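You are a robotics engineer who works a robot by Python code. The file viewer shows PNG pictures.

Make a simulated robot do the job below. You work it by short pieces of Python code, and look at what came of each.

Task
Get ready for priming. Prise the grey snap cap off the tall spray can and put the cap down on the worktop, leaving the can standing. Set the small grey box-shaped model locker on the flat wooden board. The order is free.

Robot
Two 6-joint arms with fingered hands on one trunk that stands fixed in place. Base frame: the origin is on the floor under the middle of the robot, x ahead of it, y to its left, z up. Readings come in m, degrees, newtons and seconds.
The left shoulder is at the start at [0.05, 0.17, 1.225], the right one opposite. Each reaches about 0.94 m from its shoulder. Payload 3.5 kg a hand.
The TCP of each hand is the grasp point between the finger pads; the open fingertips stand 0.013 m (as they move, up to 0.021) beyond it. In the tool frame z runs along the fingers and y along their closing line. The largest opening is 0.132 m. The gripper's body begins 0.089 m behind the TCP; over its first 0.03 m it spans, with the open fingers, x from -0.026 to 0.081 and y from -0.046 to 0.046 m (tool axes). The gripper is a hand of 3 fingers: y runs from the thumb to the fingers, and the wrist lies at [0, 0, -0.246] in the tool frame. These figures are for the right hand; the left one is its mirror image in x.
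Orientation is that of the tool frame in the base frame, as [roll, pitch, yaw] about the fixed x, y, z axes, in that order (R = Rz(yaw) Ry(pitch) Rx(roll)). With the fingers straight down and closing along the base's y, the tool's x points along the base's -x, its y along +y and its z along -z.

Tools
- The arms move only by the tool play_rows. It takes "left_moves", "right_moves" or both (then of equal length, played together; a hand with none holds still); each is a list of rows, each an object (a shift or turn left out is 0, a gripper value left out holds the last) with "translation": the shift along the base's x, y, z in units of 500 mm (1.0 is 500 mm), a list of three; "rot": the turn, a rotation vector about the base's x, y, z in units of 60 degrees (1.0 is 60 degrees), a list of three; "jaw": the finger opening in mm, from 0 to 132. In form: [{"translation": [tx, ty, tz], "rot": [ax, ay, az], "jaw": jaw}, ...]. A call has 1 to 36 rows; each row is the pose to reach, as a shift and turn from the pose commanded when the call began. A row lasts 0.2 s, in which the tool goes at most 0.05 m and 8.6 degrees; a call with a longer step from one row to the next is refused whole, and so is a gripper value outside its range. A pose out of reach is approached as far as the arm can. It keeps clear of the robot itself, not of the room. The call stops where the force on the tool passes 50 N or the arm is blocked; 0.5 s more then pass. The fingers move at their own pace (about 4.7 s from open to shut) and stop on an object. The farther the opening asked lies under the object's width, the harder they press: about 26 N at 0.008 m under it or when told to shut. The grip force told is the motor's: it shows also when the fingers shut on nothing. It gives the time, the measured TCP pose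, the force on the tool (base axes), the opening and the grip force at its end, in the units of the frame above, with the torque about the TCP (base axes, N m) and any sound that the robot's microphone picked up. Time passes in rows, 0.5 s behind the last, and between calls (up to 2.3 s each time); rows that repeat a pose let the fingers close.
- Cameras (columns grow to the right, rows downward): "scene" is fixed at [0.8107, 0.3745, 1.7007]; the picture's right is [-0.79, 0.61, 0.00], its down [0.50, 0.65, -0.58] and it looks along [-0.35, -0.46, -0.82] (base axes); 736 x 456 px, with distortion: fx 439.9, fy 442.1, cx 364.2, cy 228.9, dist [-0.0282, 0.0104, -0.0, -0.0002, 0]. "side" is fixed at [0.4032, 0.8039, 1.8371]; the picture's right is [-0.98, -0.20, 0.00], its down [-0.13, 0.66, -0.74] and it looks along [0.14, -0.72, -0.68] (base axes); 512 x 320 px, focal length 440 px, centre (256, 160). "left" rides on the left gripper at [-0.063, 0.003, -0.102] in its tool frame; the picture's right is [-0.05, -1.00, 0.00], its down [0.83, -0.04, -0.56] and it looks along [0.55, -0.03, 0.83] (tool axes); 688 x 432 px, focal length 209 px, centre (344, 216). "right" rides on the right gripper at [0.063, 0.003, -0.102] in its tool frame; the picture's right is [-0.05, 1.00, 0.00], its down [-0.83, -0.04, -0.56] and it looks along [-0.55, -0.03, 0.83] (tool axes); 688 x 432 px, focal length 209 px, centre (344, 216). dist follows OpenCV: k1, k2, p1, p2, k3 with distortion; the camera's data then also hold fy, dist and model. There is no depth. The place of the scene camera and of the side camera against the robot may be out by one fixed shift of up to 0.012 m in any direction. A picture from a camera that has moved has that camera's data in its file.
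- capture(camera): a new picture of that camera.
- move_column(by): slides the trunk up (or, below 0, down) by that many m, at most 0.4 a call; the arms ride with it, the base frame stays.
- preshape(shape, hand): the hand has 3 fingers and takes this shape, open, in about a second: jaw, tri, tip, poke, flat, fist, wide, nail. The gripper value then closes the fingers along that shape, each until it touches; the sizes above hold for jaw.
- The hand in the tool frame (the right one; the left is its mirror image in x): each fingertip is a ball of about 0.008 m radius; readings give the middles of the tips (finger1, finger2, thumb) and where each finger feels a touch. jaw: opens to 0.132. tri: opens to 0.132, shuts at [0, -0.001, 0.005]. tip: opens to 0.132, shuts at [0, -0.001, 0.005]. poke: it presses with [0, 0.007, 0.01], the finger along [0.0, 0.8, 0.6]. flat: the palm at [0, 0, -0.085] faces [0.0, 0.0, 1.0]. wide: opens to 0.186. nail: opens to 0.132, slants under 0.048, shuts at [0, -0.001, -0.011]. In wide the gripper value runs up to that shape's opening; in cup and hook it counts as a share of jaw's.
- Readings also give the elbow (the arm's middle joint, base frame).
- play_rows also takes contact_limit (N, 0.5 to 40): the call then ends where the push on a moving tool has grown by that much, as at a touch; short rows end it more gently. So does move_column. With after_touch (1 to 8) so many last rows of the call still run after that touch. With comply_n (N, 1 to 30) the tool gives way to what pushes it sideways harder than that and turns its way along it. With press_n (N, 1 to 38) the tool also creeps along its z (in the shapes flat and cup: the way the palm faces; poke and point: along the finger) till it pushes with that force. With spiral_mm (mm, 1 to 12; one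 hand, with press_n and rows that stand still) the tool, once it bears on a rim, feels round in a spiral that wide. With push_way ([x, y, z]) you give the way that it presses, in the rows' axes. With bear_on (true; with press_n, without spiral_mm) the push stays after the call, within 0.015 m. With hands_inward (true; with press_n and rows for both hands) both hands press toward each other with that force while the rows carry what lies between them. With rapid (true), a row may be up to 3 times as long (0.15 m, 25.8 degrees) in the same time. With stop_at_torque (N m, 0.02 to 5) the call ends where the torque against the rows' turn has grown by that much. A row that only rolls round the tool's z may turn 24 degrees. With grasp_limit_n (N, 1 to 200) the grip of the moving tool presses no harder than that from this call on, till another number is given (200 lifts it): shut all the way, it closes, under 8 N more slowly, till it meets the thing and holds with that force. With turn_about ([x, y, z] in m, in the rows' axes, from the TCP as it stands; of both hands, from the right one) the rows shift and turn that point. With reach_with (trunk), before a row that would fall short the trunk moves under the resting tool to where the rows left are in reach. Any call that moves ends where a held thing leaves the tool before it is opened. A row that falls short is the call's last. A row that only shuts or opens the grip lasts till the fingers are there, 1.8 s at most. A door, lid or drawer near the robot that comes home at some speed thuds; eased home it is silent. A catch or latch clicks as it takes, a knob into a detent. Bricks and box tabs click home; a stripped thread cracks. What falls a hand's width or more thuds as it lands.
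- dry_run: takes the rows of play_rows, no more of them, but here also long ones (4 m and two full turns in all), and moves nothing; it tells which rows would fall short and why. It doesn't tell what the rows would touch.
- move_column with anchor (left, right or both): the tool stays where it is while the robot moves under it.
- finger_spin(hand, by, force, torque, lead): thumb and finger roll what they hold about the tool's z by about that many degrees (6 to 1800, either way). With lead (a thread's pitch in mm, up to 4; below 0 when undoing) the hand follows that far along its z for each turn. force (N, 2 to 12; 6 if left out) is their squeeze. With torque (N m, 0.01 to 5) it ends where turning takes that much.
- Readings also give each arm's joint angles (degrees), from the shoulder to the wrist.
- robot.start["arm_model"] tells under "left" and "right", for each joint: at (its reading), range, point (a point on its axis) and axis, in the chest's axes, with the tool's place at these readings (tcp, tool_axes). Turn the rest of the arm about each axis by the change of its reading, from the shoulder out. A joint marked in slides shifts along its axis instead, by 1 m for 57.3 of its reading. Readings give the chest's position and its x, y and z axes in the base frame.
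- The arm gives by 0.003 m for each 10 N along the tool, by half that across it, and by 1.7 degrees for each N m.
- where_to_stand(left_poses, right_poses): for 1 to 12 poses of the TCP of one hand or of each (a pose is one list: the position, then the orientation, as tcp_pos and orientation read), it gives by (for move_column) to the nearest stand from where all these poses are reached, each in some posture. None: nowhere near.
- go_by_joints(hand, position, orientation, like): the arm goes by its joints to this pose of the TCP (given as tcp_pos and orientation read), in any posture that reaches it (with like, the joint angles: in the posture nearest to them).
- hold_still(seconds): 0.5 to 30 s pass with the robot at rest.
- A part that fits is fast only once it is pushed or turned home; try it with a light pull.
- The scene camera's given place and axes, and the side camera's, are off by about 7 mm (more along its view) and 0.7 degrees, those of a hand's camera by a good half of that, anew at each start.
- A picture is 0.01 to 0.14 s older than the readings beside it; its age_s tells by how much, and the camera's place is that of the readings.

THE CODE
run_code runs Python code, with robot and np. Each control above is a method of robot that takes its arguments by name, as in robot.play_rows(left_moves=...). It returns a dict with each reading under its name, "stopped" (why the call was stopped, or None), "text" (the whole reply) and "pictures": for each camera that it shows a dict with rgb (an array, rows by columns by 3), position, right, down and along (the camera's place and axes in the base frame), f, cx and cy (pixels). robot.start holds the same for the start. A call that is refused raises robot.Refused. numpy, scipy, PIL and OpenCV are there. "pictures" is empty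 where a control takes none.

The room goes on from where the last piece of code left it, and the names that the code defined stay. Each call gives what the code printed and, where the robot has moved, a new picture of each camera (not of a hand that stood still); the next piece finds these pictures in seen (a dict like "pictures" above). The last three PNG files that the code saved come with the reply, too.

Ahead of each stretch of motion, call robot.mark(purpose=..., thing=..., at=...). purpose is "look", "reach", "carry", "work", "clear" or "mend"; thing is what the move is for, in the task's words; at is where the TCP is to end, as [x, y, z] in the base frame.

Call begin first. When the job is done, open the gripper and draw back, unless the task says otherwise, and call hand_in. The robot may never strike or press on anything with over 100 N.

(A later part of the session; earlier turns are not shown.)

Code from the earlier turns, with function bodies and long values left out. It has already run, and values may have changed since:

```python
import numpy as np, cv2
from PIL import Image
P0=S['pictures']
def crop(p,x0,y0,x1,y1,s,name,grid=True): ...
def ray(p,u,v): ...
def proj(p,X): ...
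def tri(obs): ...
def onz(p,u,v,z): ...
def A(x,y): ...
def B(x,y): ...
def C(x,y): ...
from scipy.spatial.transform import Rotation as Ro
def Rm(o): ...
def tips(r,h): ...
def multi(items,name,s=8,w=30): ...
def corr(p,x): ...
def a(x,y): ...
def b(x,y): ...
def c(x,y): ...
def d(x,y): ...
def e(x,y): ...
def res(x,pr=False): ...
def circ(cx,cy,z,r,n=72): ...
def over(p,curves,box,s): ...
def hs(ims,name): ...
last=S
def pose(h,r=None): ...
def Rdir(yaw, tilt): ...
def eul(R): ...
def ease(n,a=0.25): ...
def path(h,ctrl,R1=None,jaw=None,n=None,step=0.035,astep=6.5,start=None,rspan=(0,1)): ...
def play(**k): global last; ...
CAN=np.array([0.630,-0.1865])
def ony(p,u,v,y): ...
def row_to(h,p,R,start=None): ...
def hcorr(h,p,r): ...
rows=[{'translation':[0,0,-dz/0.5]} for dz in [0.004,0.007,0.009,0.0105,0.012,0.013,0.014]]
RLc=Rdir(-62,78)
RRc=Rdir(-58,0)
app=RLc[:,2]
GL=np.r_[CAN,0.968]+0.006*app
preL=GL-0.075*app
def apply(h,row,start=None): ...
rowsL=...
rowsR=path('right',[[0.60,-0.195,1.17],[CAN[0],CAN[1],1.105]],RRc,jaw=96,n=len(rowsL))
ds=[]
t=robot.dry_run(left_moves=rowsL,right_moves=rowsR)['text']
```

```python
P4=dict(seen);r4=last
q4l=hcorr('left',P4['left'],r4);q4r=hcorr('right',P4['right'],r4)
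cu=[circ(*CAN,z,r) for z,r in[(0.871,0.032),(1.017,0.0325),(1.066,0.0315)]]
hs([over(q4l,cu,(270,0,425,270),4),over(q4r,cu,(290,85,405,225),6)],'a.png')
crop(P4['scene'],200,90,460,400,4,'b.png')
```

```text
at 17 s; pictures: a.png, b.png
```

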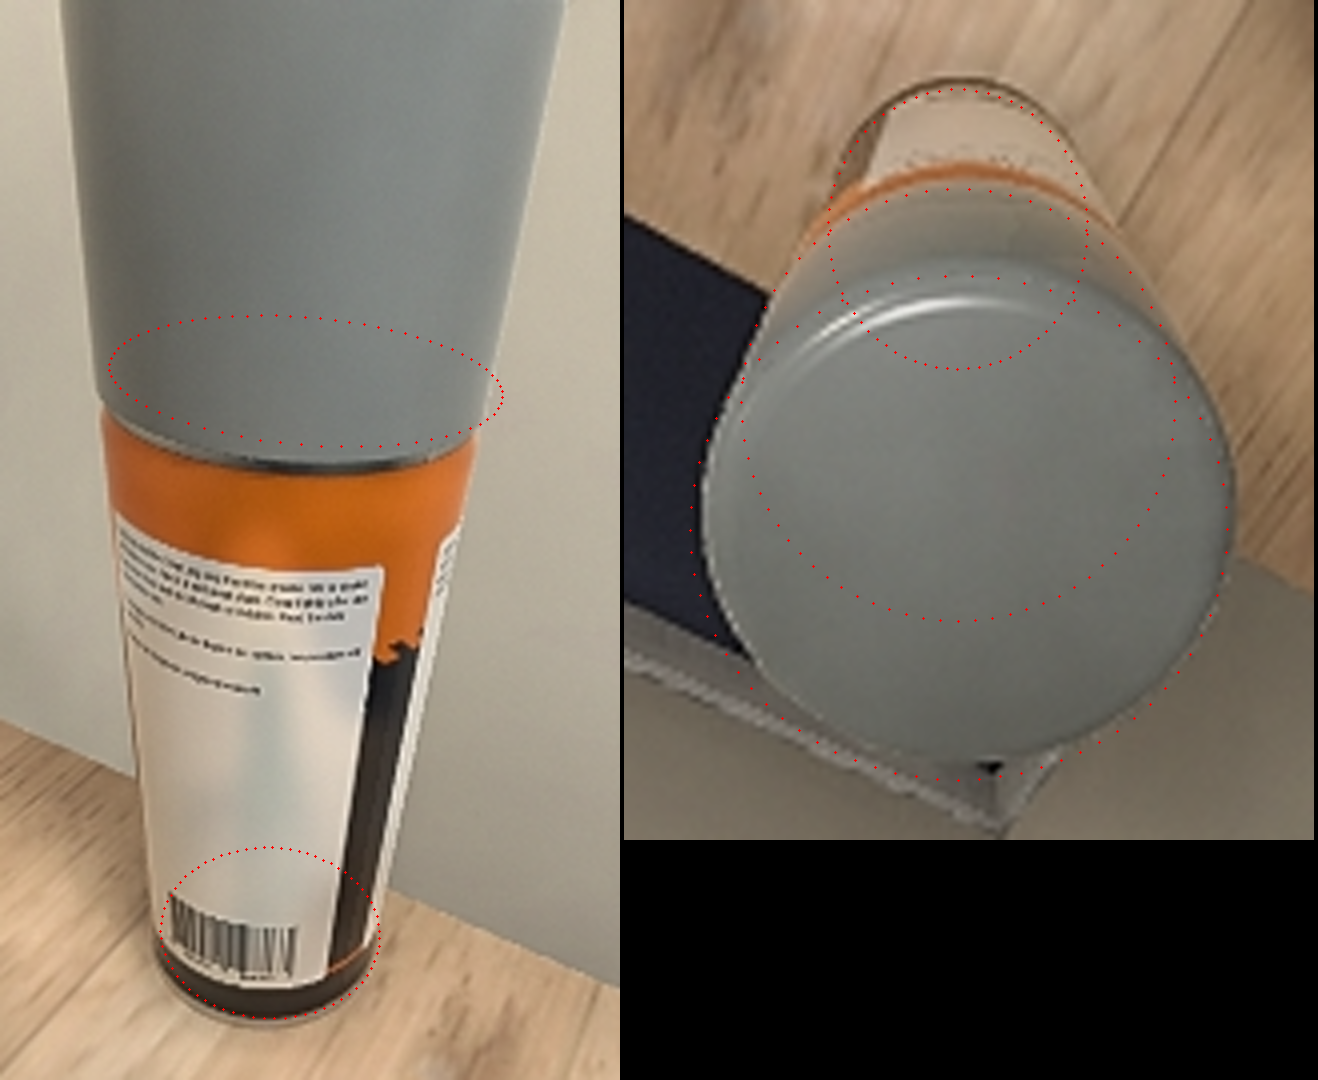

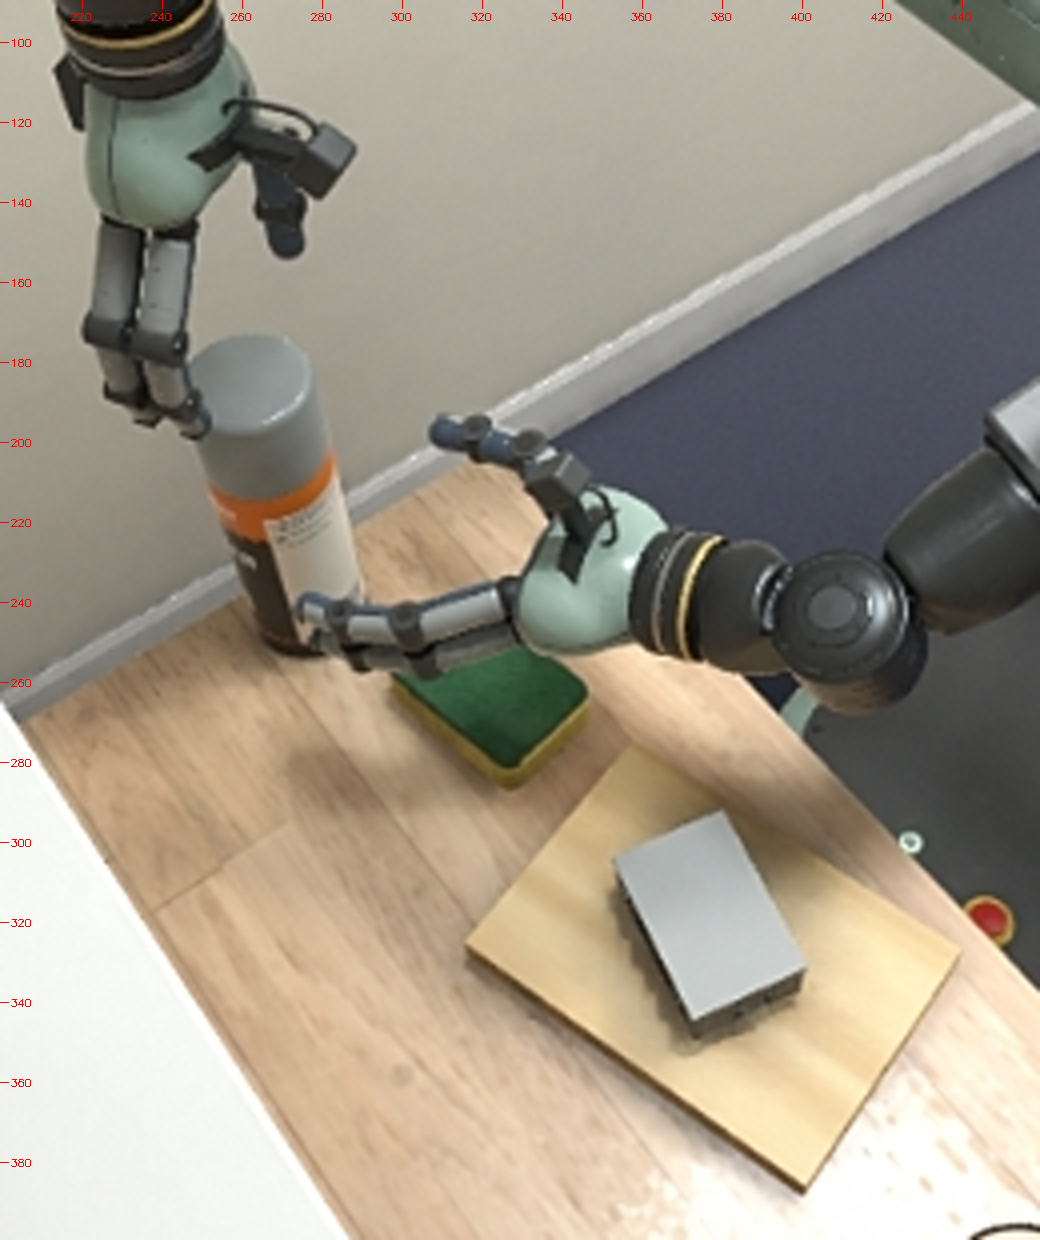

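```python
CAN=np.array([0.6303,-0.1845])
GL=np.r_[CAN,0.970]-0.0005*app
GR=np.array([0.6297,-0.1845,1.042])
cl=(preL,RLc);cr=(np.array([0.630,-0.1868,1.1045]),RRc)
rowsL=path('left',[GL],RLc,jaw=92,n=6,start=cl)
rowsR=path('right',[GR],RRc,jaw=86,n=6,start=cr)
robot.mark(purpose='reach',thing='tall spray can and its grey snap cap',at=GL.round(4).tolist())
r_=robot.play_rows(left_moves=rowsL,right_moves=rowsR)
print(r_['stopped'],r_['left_tcp_pos'],r_['left_force'],r_['right_tcp_pos'],r_['right_force'],r_.get('left_touch'),r_.get('right_touch'))
last=r_
if r_['stopped'] is None:
    play(left_moves=[{'jaw':50}],grasp_limit_n=200)
```

```text
None [0.6308, -0.1829, 0.9713] [-0.7, 0.1, -0.3] [0.6294, -0.1844, 1.0404] [-0.6, -0.8, 0.1] None None
time_s: 20.2
left_tcp_pos: [0.6307, -0.1832, 0.9713]
left_orientation: [-179.1, 77.6, 118.9]
left_force: [-0.6, -0.5, -0.3]
left_mean force: [-0.13, -0.2, 0.29]
left_moment: [0.05, -0.01, 0.03]
left_grip_width: 0.0586
left_grip_force: 25.5
left_shape: jaw
left_fingertips: [[-0.0123, 0.0371, 0.0055], [0.0123, 0.0369, 0.0051], [0.0002, -0.0399, 0.0045]]
left_touch: [[-0.0113, 0.032, 0.0033], [0.012, 0.0322, 0.0056], [-0.0003, -0.0322, 0.0028]]
left_joint angles: [-16.7, 67.7, 0.0, 6.2, 95.0, -44.2, -19.1]
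left_elbow: [0.4286, 0.0556, 1.065]
right_tcp_pos: [0.6294, -0.1846, 1.0406]
right_orientation: [-179.8, 0.0, 122.1]
right_force: [0.6, 0.3, 0.0]
right_mean force: [-0.13, -0.19, -0.01]
right_moment: [0.02, 0.01, -0.01]
right_grip_width: 0.082
right_grip_force: 0.1
right_shape: jaw
right_fingertips: [[0.0122, 0.0503, 0.0052], [-0.0122, 0.0505, 0.0056], [0.0, -0.0515, 0.0038]]
right_joint angles: [1.4, 96.3, 0.0, 9.4, 0.0, -96.4, -33.5]
right_elbow: [0.5298, -0.1817, 1.2782]
left joints allow a turn about the tool's z of: [150.0, -190.0]
trunk travel left (down, up): [-0.71, 0.0]
chest position: [0.0009, 0.0004, 1.2237]
chest axes: [[1.0, 0.0, -0.0002], [0.0, 1.0, 0.0003], [0.0002, -0.0003, 1.0]]
at 20 s; pictures: scene, right, left, side
```

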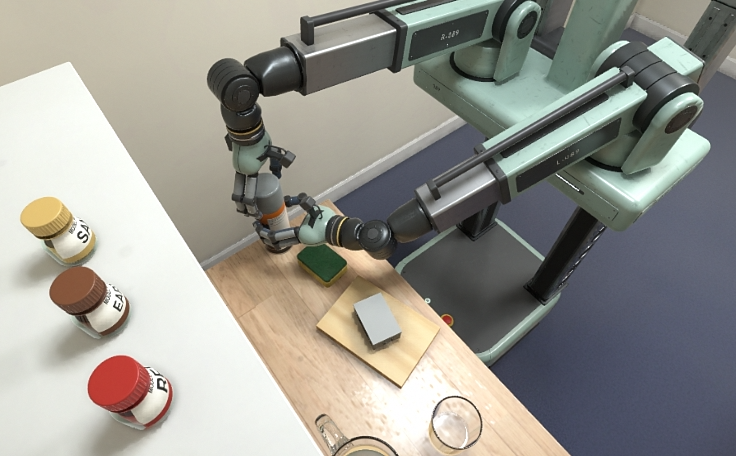

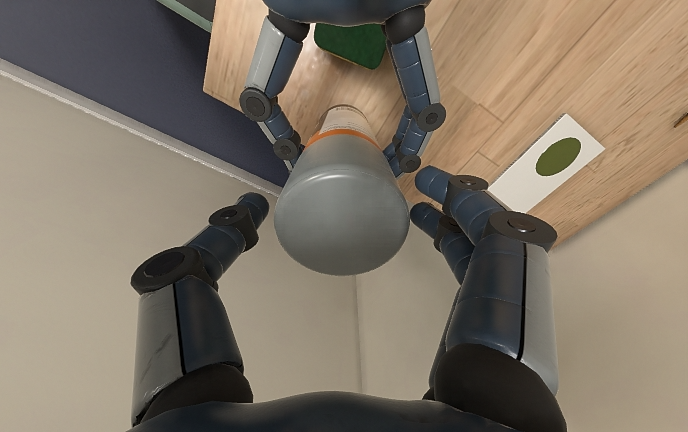

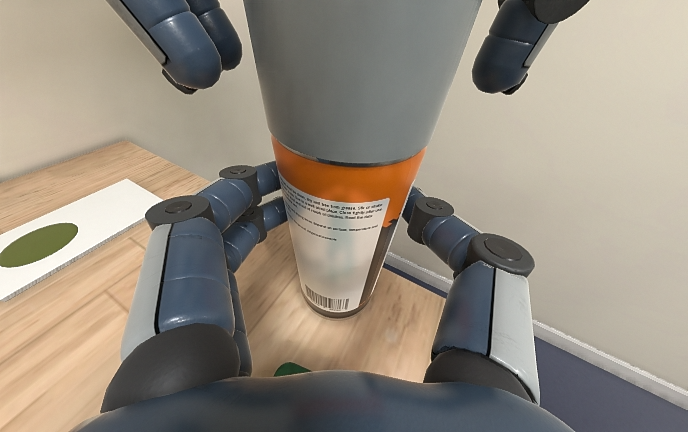

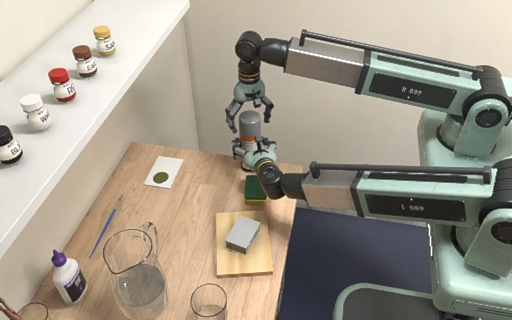

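```python
P5=dict(seen);r5=last
robot.mark(purpose='reach',thing='grey snap cap',at=GR.tolist())
play(right_moves=[{'jaw':48}])
```

```text
time_s: 21.5
left_tcp_pos: [0.6308, -0.183, 0.9714]
left_orientation: [-179.0, 77.5, 119.0]
left_force: [0.7, -0.6, -1.6]
left_mean force: [-0.22, -0.79, -0.12]
left_moment: [0.01, 0.0, 0.03]
left_grip_width: 0.0582
left_grip_force: 26.3
left_shape: jaw
left_fingertips: [[-0.0123, 0.0351, 0.0045], [0.0123, 0.0369, 0.0051], [0.0002, -0.0399, 0.0045]]
left_touch: [[-0.0109, 0.0323, 0.0032], [0.0117, 0.0321, 0.0051], [-0.0002, -0.0327, 0.0018]]
left_joint angles: [-16.7, 67.7, 0.0, 6.2, 95.0, -44.2, -19.0]
left_elbow: [0.4286, 0.0556, 1.065]
right_tcp_pos: [0.6293, -0.1847, 1.0404]
right_orientation: [-179.8, 0.0, 122.1]
right_force: [-0.6, 0.5, 0.1]
right_mean force: [0.5, 0.07, 0.13]
right_moment: [-0.03, -0.02, 0.01]
right_grip_width: 0.0573
right_grip_force: 26.2
right_shape: jaw
right_fingertips: [[0.0123, 0.0374, 0.0056], [-0.0124, 0.037, 0.0058], [-0.0005, -0.0359, 0.0042]]
right_touch: [[0.0116, 0.0335, 0.0056], [-0.0103, 0.0319, 0.0054], [0.0003, -0.0305, 0.0039]]
right_joint angles: [1.4, 96.3, 0.0, 9.4, 0.0, -96.4, -33.5]
right_elbow: [0.5311, -0.1766, 1.277]
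right joints allow a turn about the tool's z of: [200.0, -130.0]
trunk travel left (down, up): [-0.71, 0.0]
chest position: [0.001, 0.0004, 1.2237]
chest axes: [[1.0, 0.0, -0.0002], [0.0, 1.0, 0.0003], [0.0002, -0.0003, 1.0]]
at 22 s; pictures: scene, right, side
```

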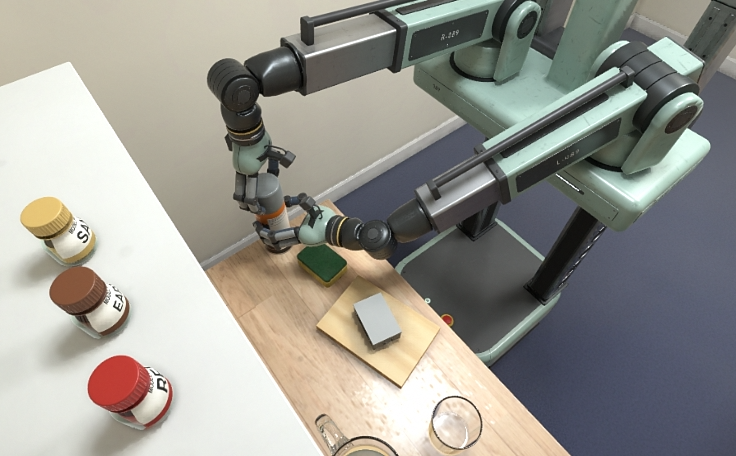

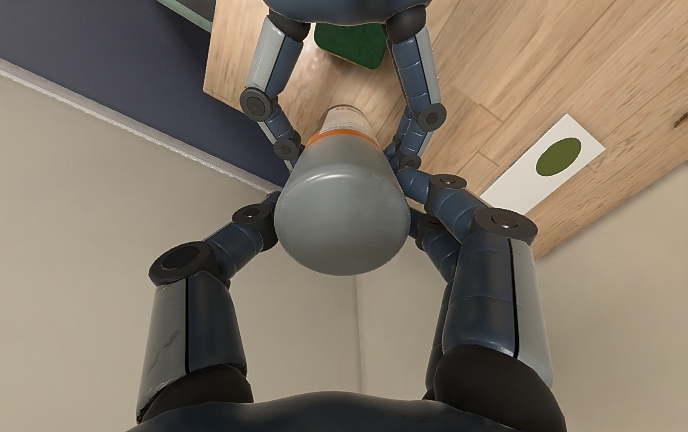

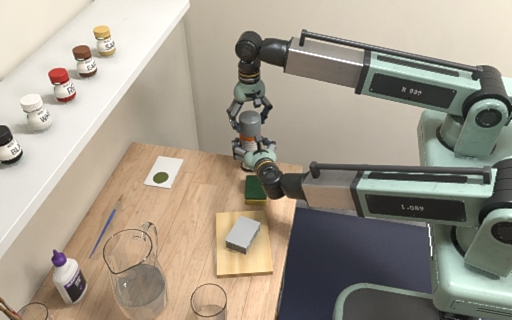

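```python
P6=dict(seen);r6=last
yt=RRc[:,1];piv=-0.0325*yt+np.array([0,0,-0.024])
ax=np.cross(yt,[0,0,1.])  # turning about this lifts the +y (finger) side
print(np.cross(ax,yt))
N=8
rows=[{'translation':[0,0,0.010*(i+1)/N/0.5],'rot':(ax*5*(i+1)/N/60).tolist()} for i in range(N)]
robot.mark(purpose='work',thing='grey snap cap',at=[0.628,-0.186,1.054])
play(right_moves=rows,turn_about=piv.tolist(),contact_limit=35)
pl=robot.capture(camera='left')['pictures']['left'];Image.fromarray(pl['rgb']).save('a.png')
```

```text
[-0.  0.  1.]
time_s: 23.5
left_tcp_pos: [0.6311, -0.1829, 0.9713]
left_orientation: [-179.2, 77.5, 118.8]
left_force: [0.6, -1.0, 0.2]
left_moment: [0.02, 0.0, -0.06]
left_grip_width: 0.0582
left_grip_force: 26.2
left_shape: jaw
left_fingertips: [[-0.0116, 0.0368, 0.0056], [0.0123, 0.0369, 0.0051], [0.0002, -0.0399, 0.0045]]
left_touch: [[-0.0112, 0.0318, 0.0028], [0.0124, 0.0314, 0.0038], [0.0004, -0.0329, 0.0023]]
left_joint angles: [-16.7, 67.7, 0.0, 6.2, 95.0, -44.2, -19.1]
left_elbow: [0.4286, 0.0556, 1.065]
right_tcp_pos: [0.6279, -0.1853, 1.0547]
right_orientation: [175.4, 0.0, 122.1]
right_force: [0.0, 0.8, -0.7]
right_moment: [0.01, -0.01, -0.01]
right_grip_width: 0.0569
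right_grip_force: 25.7
right_shape: jaw
right_fingertips: [[0.0123, 0.0374, 0.0056], [-0.0124, 0.037, 0.0058], [-0.0005, -0.0359, 0.0042]]
right_touch: [[0.0111, 0.0328, 0.0053], [-0.0097, 0.0321, 0.0052], [0.0006, -0.0311, 0.0047]]
right_joint angles: [2.6, 97.6, 0.0, 8.4, 2.7, -93.8, -34.4]
right_elbow: [0.5143, -0.1936, 1.2887]
right joints allow a turn about the tool's z of: [200.0, -130.0]
trunk travel left (down, up): [-0.71, 0.0]
chest position: [0.001, 0.0005, 1.2237]
chest axes: [[1.0, 0.0, -0.0003], [0.0, 1.0, 0.0003], [0.0003, -0.0003, 1.0]]
heard: pop
at 24 s; pictures: scene, right, side, a.png
```

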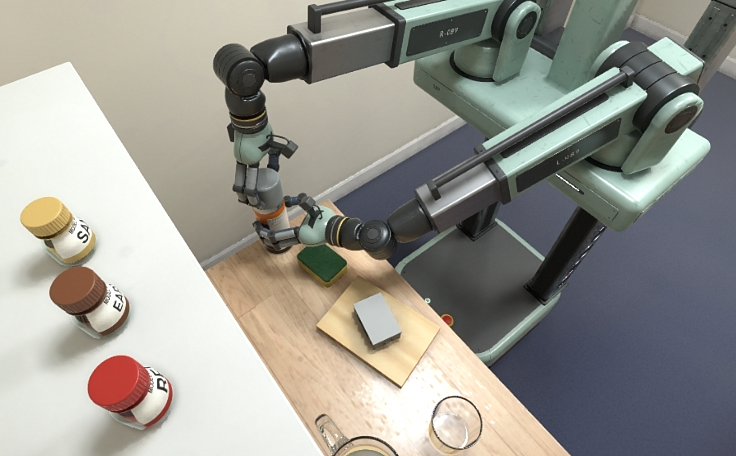

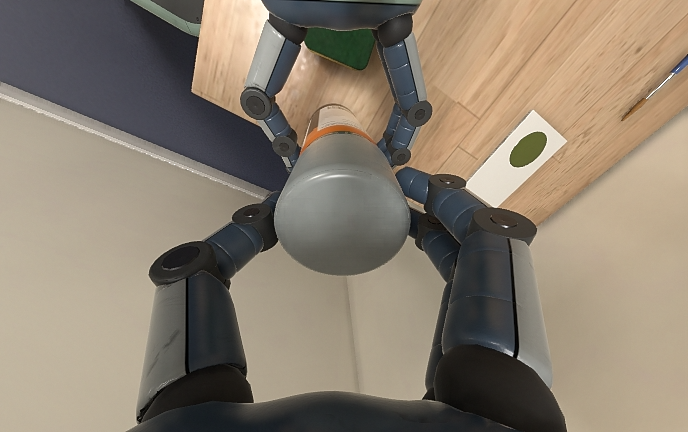

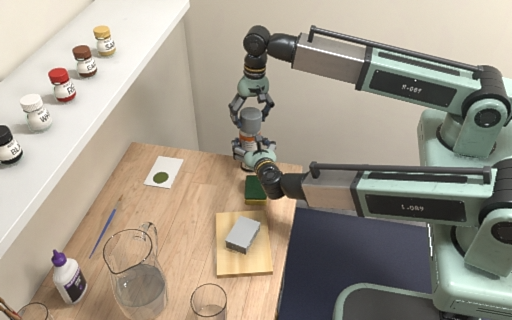

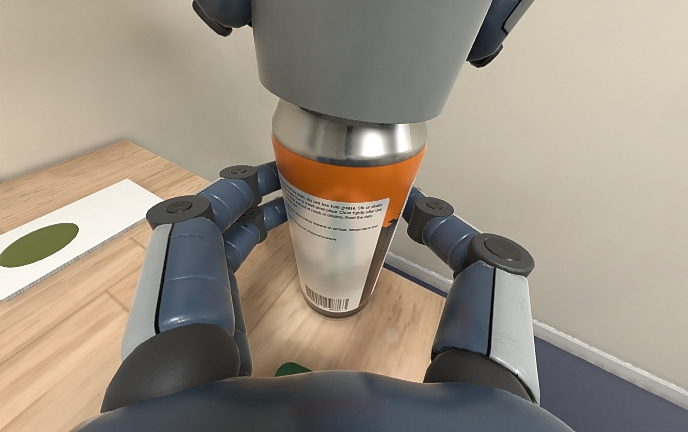

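```python
SPOT=np.array([0.715,-0.065])
rowsR=path('right',[[0.6297,-0.1845,1.11],[0.6297,-0.1845,1.145],[0.655,-0.16,1.13],[0.685,-0.125,1.11]],RRc,n=12)
rowsL=[]
for r in rowsR:
    p,_=apply('right',r);print(p.round(3))
k=next(i for i,r in enumerate(rowsR) if apply('right',r)[0][2]>1.095)
rowsL=[{} if i<=k else {'jaw':100} for i in range(len(rowsR))]
rowsL=[dict(r,translation=[0,0,0]) for r in rowsL]
t=robot.dry_run(left_moves=rowsL,right_moves=rowsR)['text'];print(k,t)
ok=all(np.linalg.norm(apply('right',r)[0][:2]-CAN)<0.006 for r in rowsR if apply('right',r)[0][2]<1.10)
if ok and 'short' not in t:
    robot.mark(purpose='carry',thing='grey snap cap',at=[0.715,-0.065,0.895])
    play(left_moves=rowsL,right_moves=rowsR)
```

```text
[ 0.628 -0.185  1.058]
[ 0.628 -0.185  1.066]
[ 0.629 -0.185  1.08 ]
[ 0.63  -0.184  1.095]
[ 0.632 -0.182  1.111]
[ 0.639 -0.175  1.124]
[ 0.649 -0.165  1.128]
[ 0.66  -0.153  1.125]
[ 0.67  -0.142  1.12 ]
[ 0.678 -0.133  1.115]
[ 0.683 -0.127  1.111]
[ 0.685 -0.125  1.11 ]
3 every row is in reach
left fingertips at the last pose, as now bent (base frame): [[0.667, -0.172, 0.981], [0.665, -0.168, 0.957], [0.598, -0.205, 0.97]]
right fingertips at the last pose, as now bent (base frame): [[0.711, -0.095, 1.106], [0.723, -0.116, 1.106], [0.654, -0.144, 1.106]]
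time_s: 26.3
left_tcp_pos: [0.6309, -0.1826, 0.9714]
left_orientation: [-178.9, 77.6, 119.1]
left_force: [-0.6, 0.2, -0.1]
left_moment: [-0.02, -0.02, -0.01]
left_grip_width: 0.1004
left_grip_force: 0.2
left_shape: jaw
left_fingertips: [[-0.012, 0.058, 0.0063], [0.0126, 0.0582, 0.0053], [-0.0002, -0.059, 0.0041]]
left_joint angles: [-16.7, 67.7, 0.0, 6.2, 95.1, -44.2, -19.1]
left_elbow: [0.4273, 0.0552, 1.0608]
right_tcp_pos: [0.6846, -0.124, 1.1096]
right_orientation: [179.5, -0.3, 122.0]
right_force: [0.6, 0.1, 0.2]
right_moment: [-0.03, -0.02, -0.02]
right_grip_width: 0.0569
right_grip_force: 26.3
right_shape: jaw
right_fingertips: [[0.0123, 0.0374, 0.0056], [-0.0124, 0.037, 0.0058], [-0.0005, -0.0359, 0.0042]]
right_touch: [[0.0111, 0.0329, 0.0049], [-0.0099, 0.0327, 0.0052], [0.0009, -0.0307, 0.0042]]
right_joint angles: [-3.9, 101.7, 0.0, 13.1, 0.4, -101.3, -28.0]
right_elbow: [0.5845, -0.1311, 1.3333]
left joints allow a turn about the tool's z of: [150.0, -190.0]
right joints allow a turn about the tool's z of: [200.0, -140.0]
trunk travel left (down, up): [-0.71, 0.0]
chest position: [0.0011, 0.0006, 1.2237]
chest axes: [[1.0, 0.0, -0.0003], [0.0, 1.0, 0.0001], [0.0003, -0.0001, 1.0]]
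at 26 s; pictures: scene, right, left, side
```

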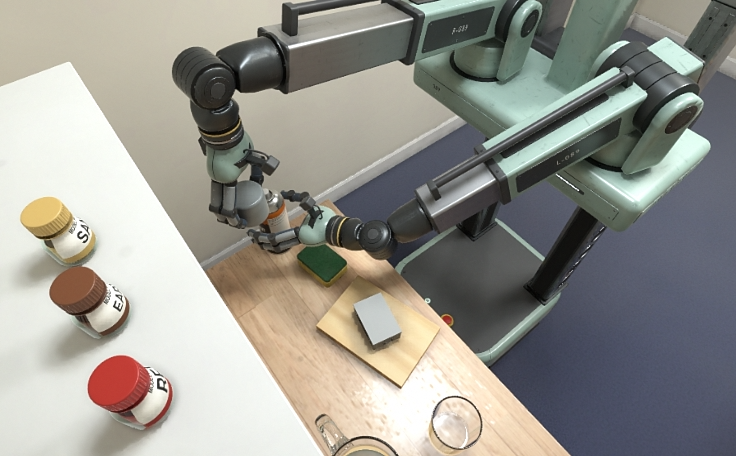

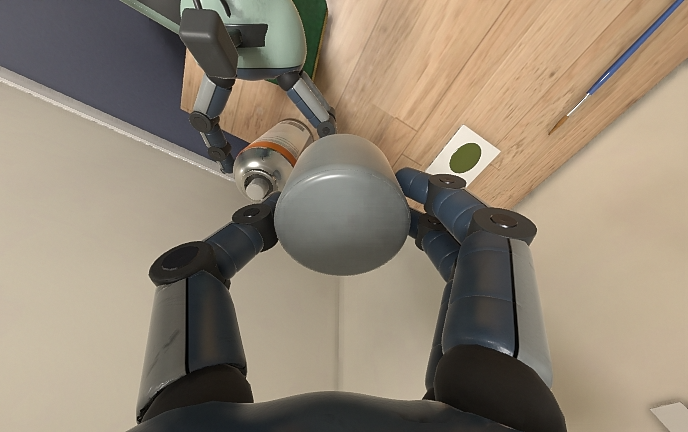

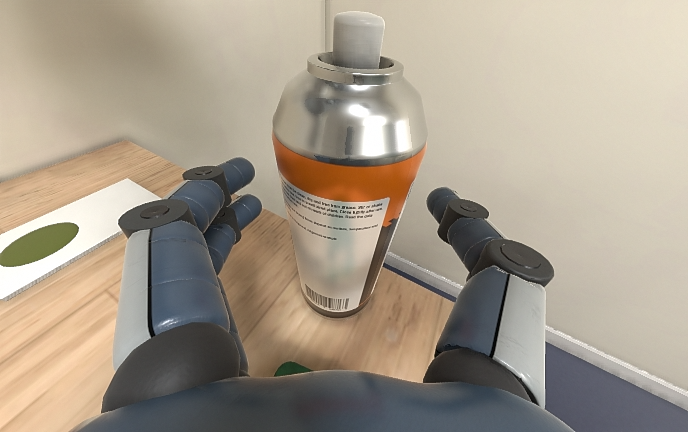

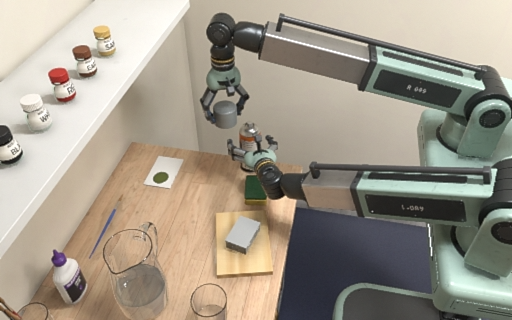

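```python
pL,_=pose('left')
endL=np.array([0.56,0.10,1.04]);RLe=Rdir(-74,78)
rowsL=path('left',[pL-0.12*app,pL-0.17*app,endL],RLe,n=12)
rowsR=path('right',[[0.715,-0.085,1.10],[*SPOT,1.06],[*SPOT,0.907]],RRc,n=14)
rowsR=[{'translation':[0,0,0],'rot':[0,0,0]}]*1+rowsR
rowsL=rowsL+[rowsL[-1]]*(len(rowsR)-len(rowsL))
def model(h,o):
    s=1 if h=='right' else -1
    M=[(s*0.065,0,-0.11,0.025),(0,0,-0.125,0.048),(0,0,-0.18,0.04),(0,0,-0.246,0.05)]
    for x,sg in[(0.012,1),(-0.012,1),(0,-1)]:
        M+=[(x,sg*(o/2+0.008),0.005,0.009),(x,sg*(o/2+0.016),-0.015,0.011),(x,sg*(0.035+o/4+0.005),-0.04,0.014),(x,sg*0.045,-0.07,0.012)]
    return np.array(M)
def world(h,o,row):
    p,R=apply(h,row);M=model(h,o);return p+M[:,:3]@R.T,M[:,3]
def canclear(W,r):
    dxy=np.maximum(np.linalg.norm(W[:,:2]-CAN,axis=1)-0.033,0);dz=np.maximum(W[:,2]-1.062,0)
    return (np.hypot(dxy,dz)-r).min()
out=[]
for l,r in zip(rowsL,rowsR):
    WL,rl=world('left',0.1,l);WR,rr=world('right',0.06,r)
    WR=np.vstack([WR,apply('right',r)[0]]);rr=np.r_[rr,0.041]
    dd=(np.linalg.norm(WL[:,None]-WR[None],axis=2)-rl[:,None]-rr[None]).min()
    out.append([dd,canclear(WL,rl),canclear(WR,rr),np.linalg.norm(WL[3]-[0.05,0.17,1.225]),(WL[:,2]-rl).min()])
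out=np.array(out);print(out.round(3))
t=robot.dry_run(left_moves=rowsL,right_moves=rowsR)['text'];print(t)
m=out.min(0)
if 'short' not in t and m[0]>0.025 and m[1]>0.01 and m[2]>0.02 and m[3]>0.43:
    robot.mark(purpose='carry',thing='grey snap cap',at=[0.715,-0.065,0.895])
    play(left_moves=rowsL,right_moves=rowsR)
```

```text
[[0.05  0.015 0.027 0.524 0.951]
 [0.06  0.019 0.029 0.514 0.954]
 [0.062 0.031 0.035 0.499 0.96 ]
 [0.061 0.054 0.042 0.483 0.967]
 [0.057 0.081 0.048 0.47  0.975]
 [0.059 0.11  0.048 0.462 0.982]
 [0.07  0.141 0.045 0.46  0.99 ]
 [0.09  0.172 0.045 0.463 0.998]
 [0.088 0.203 0.047 0.471 1.006]
 [0.091 0.228 0.049 0.48  1.012]
 [0.097 0.244 0.05  0.488 1.016]
 [0.101 0.25  0.051 0.491 1.018]
 [0.102 0.25  0.051 0.491 1.018]
 [0.104 0.25  0.051 0.491 1.018]
 [0.104 0.25  0.051 0.491 1.018]]
every row is in reach
left fingertips at the last pose, as now bent (base frame): [[0.618, 0.107, 1.05], [0.617, 0.113, 1.026], [0.504, 0.08, 1.038]]
right fingertips at the last pose, as now bent (base frame): [[0.741, -0.036, 0.903], [0.753, -0.057, 0.903], [0.685, -0.085, 0.904]]
time_s: 29.7
left_tcp_pos: [0.5615, 0.0995, 1.039]
left_orientation: [-179.7, 78.0, 106.2]
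left_force: [0.1, -0.2, 0.4]
left_moment: [-0.03, 0.03, -0.02]
left_grip_width: 0.1004
left_grip_force: 0.1
left_shape: jaw
left_fingertips: [[-0.012, 0.058, 0.0063], [0.0126, 0.0582, 0.0053], [-0.0002, -0.059, 0.0041]]
left_joint angles: [19.9, 74.2, 0.0, 4.1, 77.3, -90.5, -16.2]
left_elbow: [0.4031, 0.2983, 1.1169]
right_tcp_pos: [0.715, -0.0665, 0.9064]
right_orientation: [179.9, -0.1, 121.9]
right_force: [0.0, 0.4, 0.3]
right_moment: [0.01, 0.01, 0.0]
right_grip_width: 0.0569
right_grip_force: 26.5
right_shape: jaw
right_fingertips: [[0.0123, 0.0374, 0.0056], [-0.0124, 0.037, 0.0058], [-0.0005, -0.0359, 0.0042]]
right_touch: [[0.0113, 0.033, 0.0055], [-0.0107, 0.033, 0.0052], [-0.0002, -0.0314, 0.0034]]
right_joint angles: [-8.9, 84.0, 0.0, 14.7, 0.0, -84.0, -23.0]
right_elbow: [0.6182, -0.0792, 1.1661]
left joints allow a turn about the tool's z of: [150.0, -180.0]
right joints allow a turn about the tool's z of: [190.0, -150.0]
trunk travel left (down, up): [-0.71, 0.0]
chest position: [0.0011, 0.0011, 1.2237]
chest axes: [[1.0, 0.0, -0.0003], [0.0, 1.0, -0.0003], [0.0003, 0.0003, 1.0]]
at 30 s; pictures: scene, right, left, side
```

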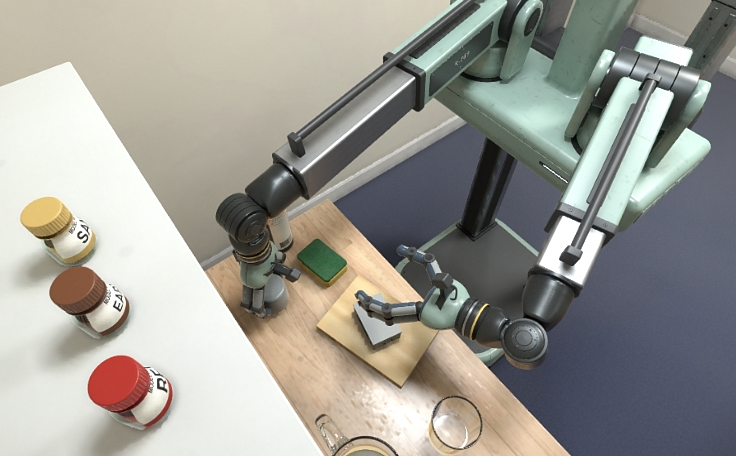

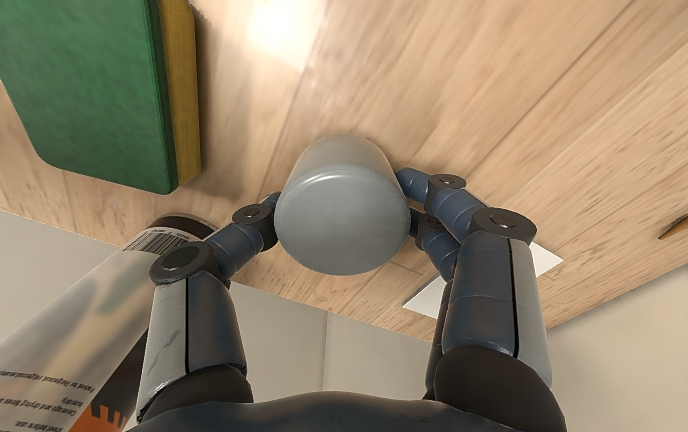

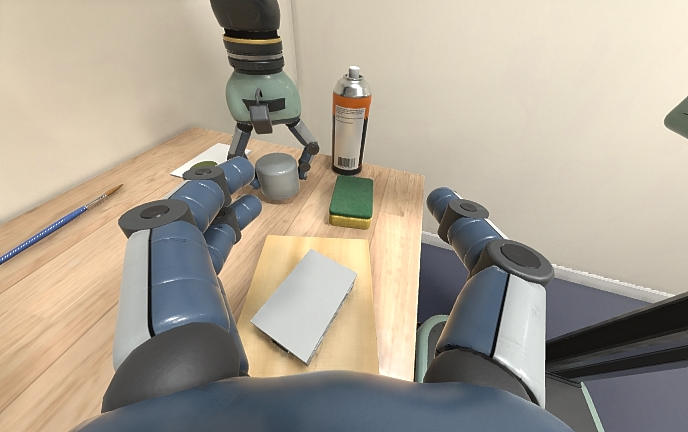

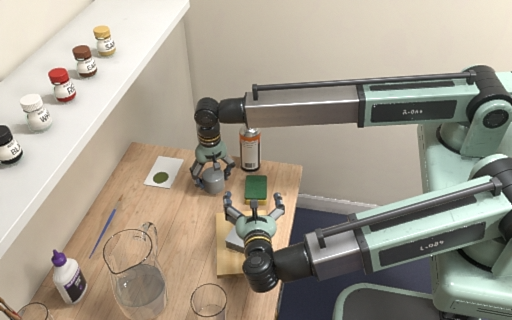

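```python
robot.mark(purpose='carry',thing='grey snap cap',at=[0.715,-0.066,0.895])
rows=[{'translation':[0,0,-dz/0.5]} for dz in [0.004,0.007,0.009,0.0105,0.012,0.0135,0.015,0.0165]]
play(right_moves=rows,contact_limit=3)
```

```text
time_s: 32.0
left_tcp_pos: [0.5614, 0.0995, 1.0389]
left_orientation: [-179.7, 78.0, 106.2]
left_force: [0.4, 0.3, -0.3]
left_moment: [0.04, -0.01, -0.03]
left_grip_width: 0.1004
left_grip_force: 0.0
left_shape: jaw
left_fingertips: [[-0.012, 0.058, 0.0063], [0.0126, 0.0582, 0.0053], [-0.0002, -0.059, 0.0041]]
left_joint angles: [19.9, 74.2, 0.0, 4.1, 77.4, -90.5, -16.2]
left_elbow: [0.4031, 0.2983, 1.1169]
right_tcp_pos: [0.7163, -0.0646, 0.895]
right_orientation: [179.9, -0.1, 121.9]
right_force: [-0.1, -0.7, 0.4]
right_moment: [0.0, -0.03, -0.01]
right_grip_width: 0.0569
right_grip_force: 26.2
right_shape: jaw
right_fingertips: [[0.0123, 0.0374, 0.0056], [-0.0124, 0.036, 0.0049], [-0.0005, -0.0369, 0.0038]]
right_touch: [[0.0113, 0.0326, 0.0055], [-0.0101, 0.0317, 0.0053], [-0.0004, -0.0309, 0.004]]
right_joint angles: [-8.9, 82.9, 0.0, 14.8, 0.0, -82.8, -23.0]
right_elbow: [0.6156, -0.0825, 1.155]
right joints allow a turn about the tool's z of: [190.0, -150.0]
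trunk travel left (down, up): [-0.71, 0.0]
chest position: [0.001, 0.0011, 1.2236]
chest axes: [[1.0, 0.0, -0.0002], [0.0, 1.0, -0.0002], [0.0002, 0.0002, 1.0]]
stopped in row 8 (right hand): the force on the tool changed by as much as was asked; the commanded pose now lies on the row's line, as far along as the tool got
at 32 s; pictures: scene, right, side
```

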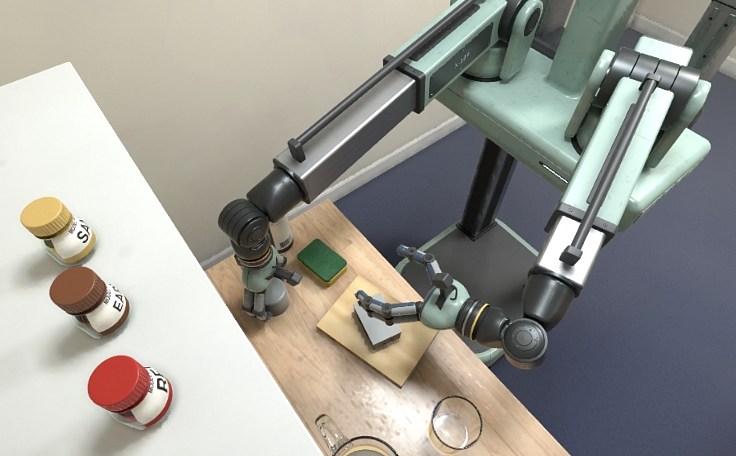

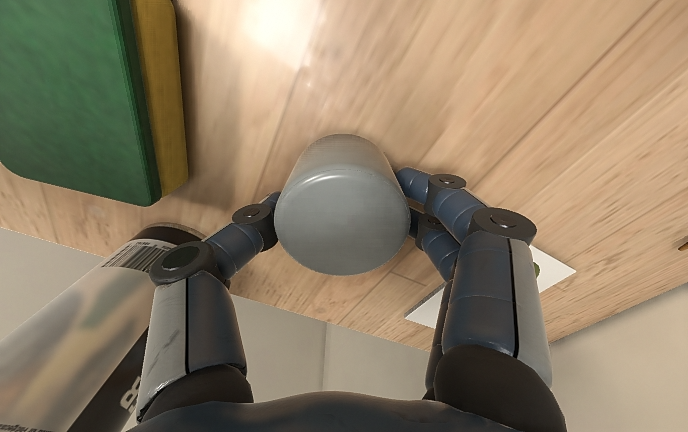

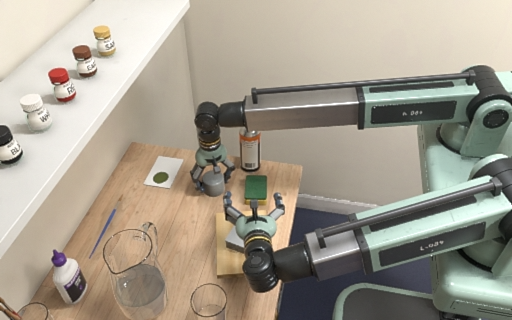

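```python
pR,_=pose('right')
endR=[0.67,-0.07,1.135]
rowsR=path('right',[pR+[0,0,0.11],pR+[0,0,0.19],endR],None,jaw=88)
cc=min(canclear(*world('right',0.088,r)) for r in rowsR)
t=robot.dry_run(right_moves=rowsR)['text'];print(cc,t)
if cc>0.025 and 'short' not in t:
    robot.mark(purpose='clear',thing='grey snap cap',at=endR)
    play(right_moves=[{'jaw':88}]+rowsR)
    pl=robot.capture(camera='left')['pictures']['left'];crop(pl,150,40,480,390,3,'a.png',False)
    ps=robot.capture(camera='scene')['pictures']['scene'];pd=robot.capture(camera='side')['pictures']['side']
    hs([over(P0['scene'],[],(210,160,500,456),2),over(ps,[],(210,160,500,456),2)],'b.png')
    hs([over(P0['side'],[],(0,90,320,320),2),over(pd,[],(0,90,320,320),2)],'c.png')
```

```text
0.04455924024133022 every row is in reach
right fingertips at the last pose, as now bent (base frame): [[0.695, -0.041, 1.129], [0.706, -0.063, 1.129], [0.638, -0.091, 1.13]]
time_s: 35.5
left_tcp_pos: [0.5614, 0.0995, 1.0391]
left_orientation: [-179.7, 78.0, 106.2]
left_force: [0.5, -0.2, -0.4]
left_moment: [-0.01, 0.01, -0.01]
left_grip_width: 0.1004
left_grip_force: 0.0
left_shape: jaw
left_fingertips: [[-0.012, 0.058, 0.0063], [0.0126, 0.0582, 0.0053], [-0.0002, -0.059, 0.0041]]
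left_joint angles: [19.9, 74.2, 0.0, 4.1, 77.4, -90.5, -16.3]
left_elbow: [0.4031, 0.2983, 1.1169]
right_tcp_pos: [0.6688, -0.0705, 1.1333]
right_orientation: [-179.9, 0.4, 122.0]
right_force: [-0.1, -0.3, -0.3]
right_moment: [-0.01, -0.02, 0.0]
right_grip_width: 0.0884
right_grip_force: 0.0
right_shape: jaw
right_fingertips: [[0.0114, 0.0524, 0.0061], [-0.0125, 0.0511, 0.0059], [0.0004, -0.0532, 0.0045]]
right_joint angles: [-9.2, 104.0, 0.0, 12.9, -0.4, -104.0, -22.8]
right_elbow: [0.5714, -0.0848, 1.3577]
right joints allow a turn about the tool's z of: [190.0, -150.0]
trunk travel left (down, up): [-0.71, 0.0]
chest position: [0.0009, 0.0011, 1.2237]
chest axes: [[1.0, 0.0, -0.0002], [0.0, 1.0, -0.0002], [0.0002, 0.0002, 1.0]]
at 36 s; pictures: scene, right, side, a.png, b.png, c.png
```

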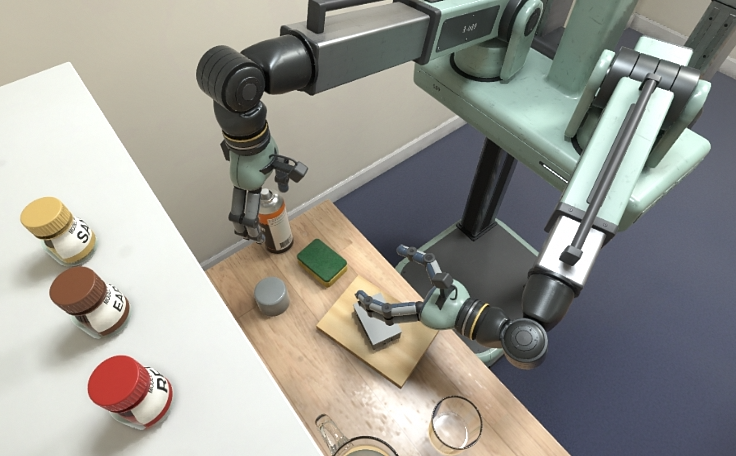

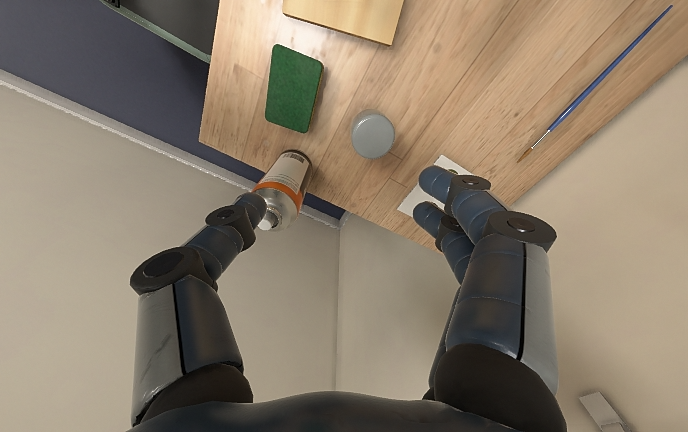

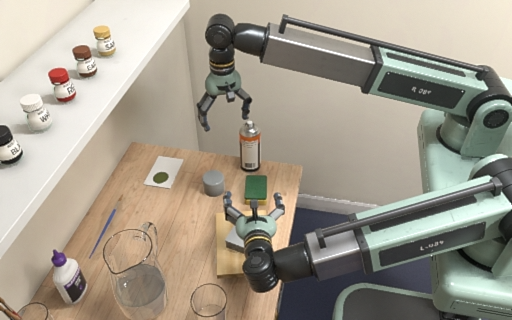

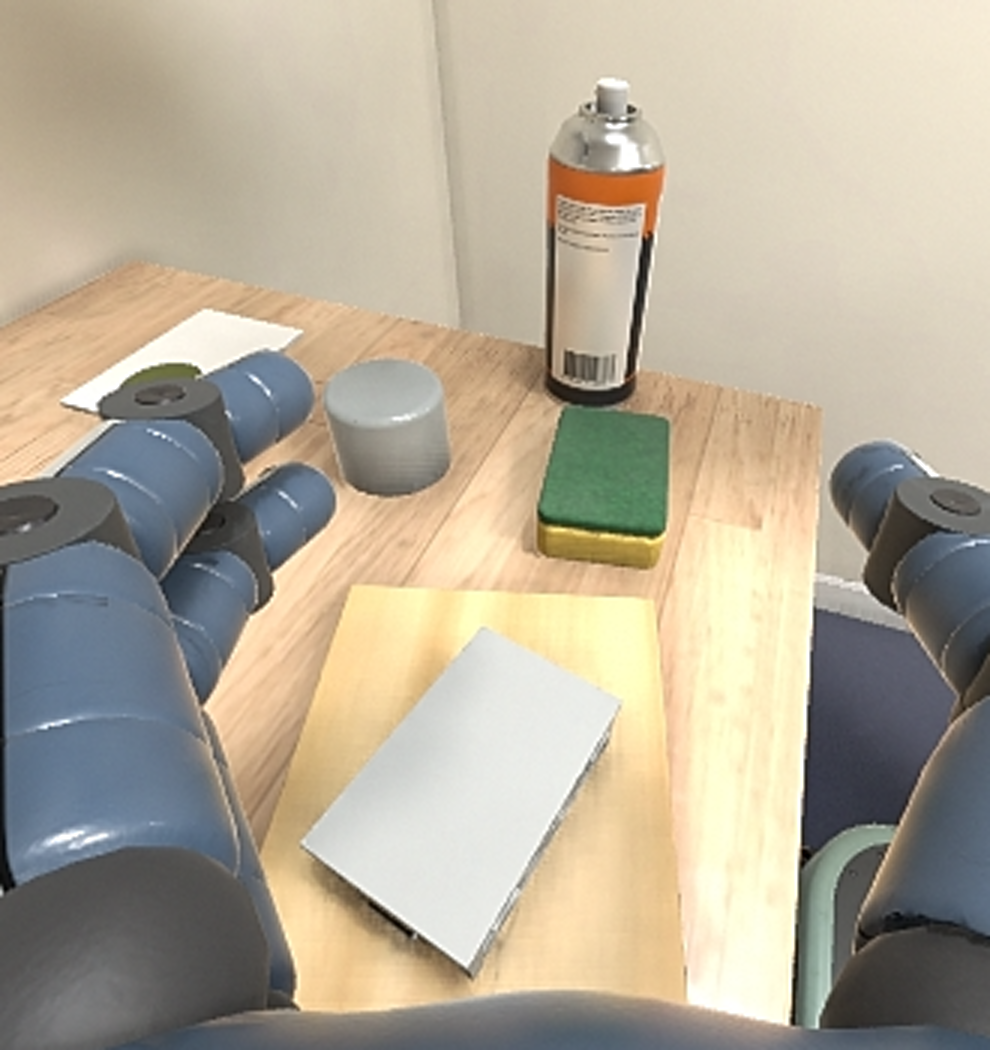

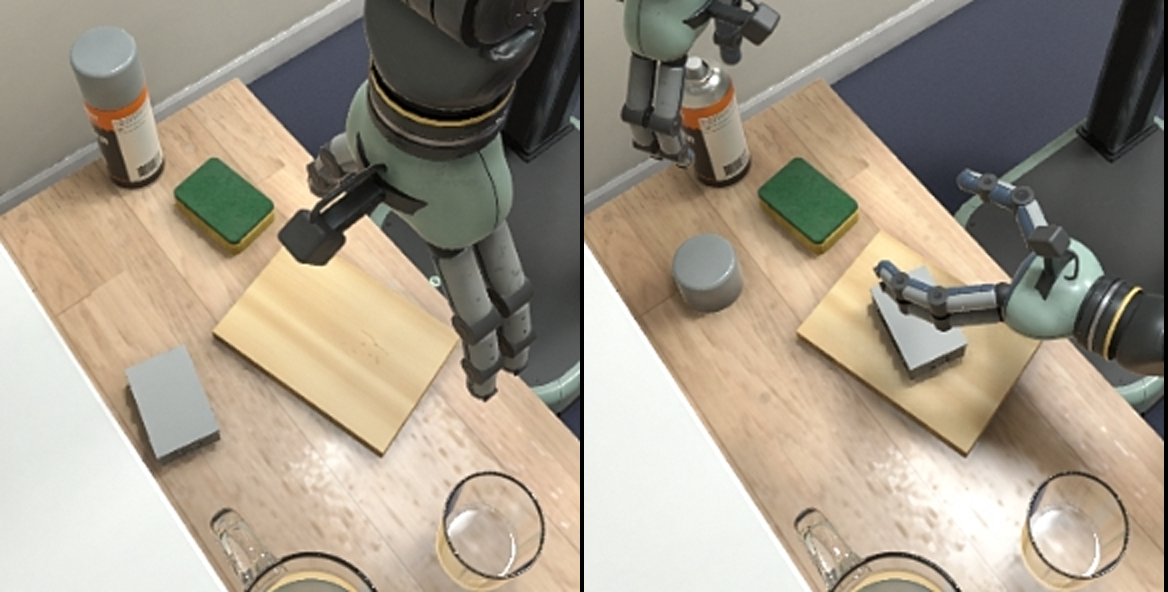

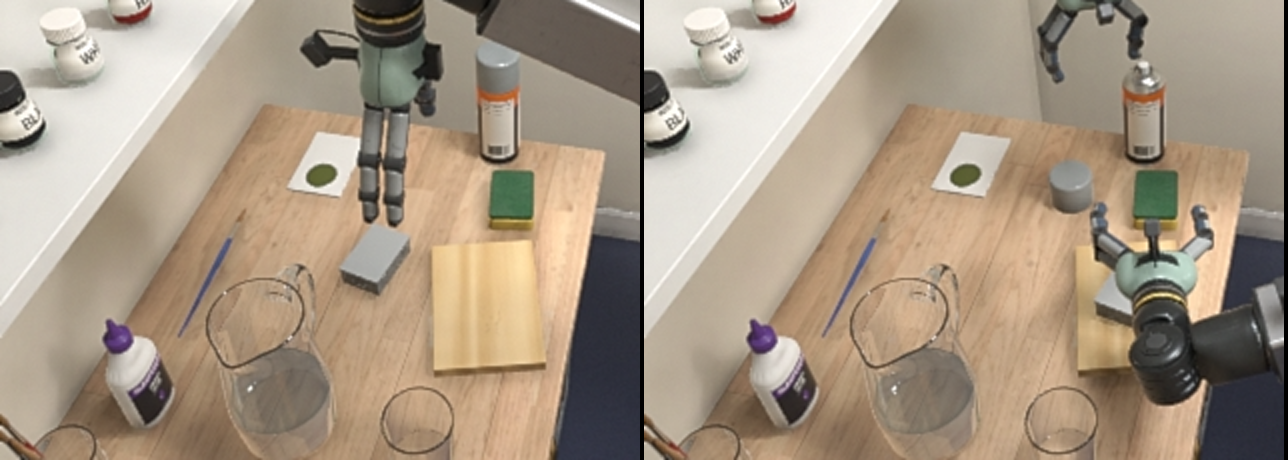

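Request:
hand_in()

```text
Handed in.
```

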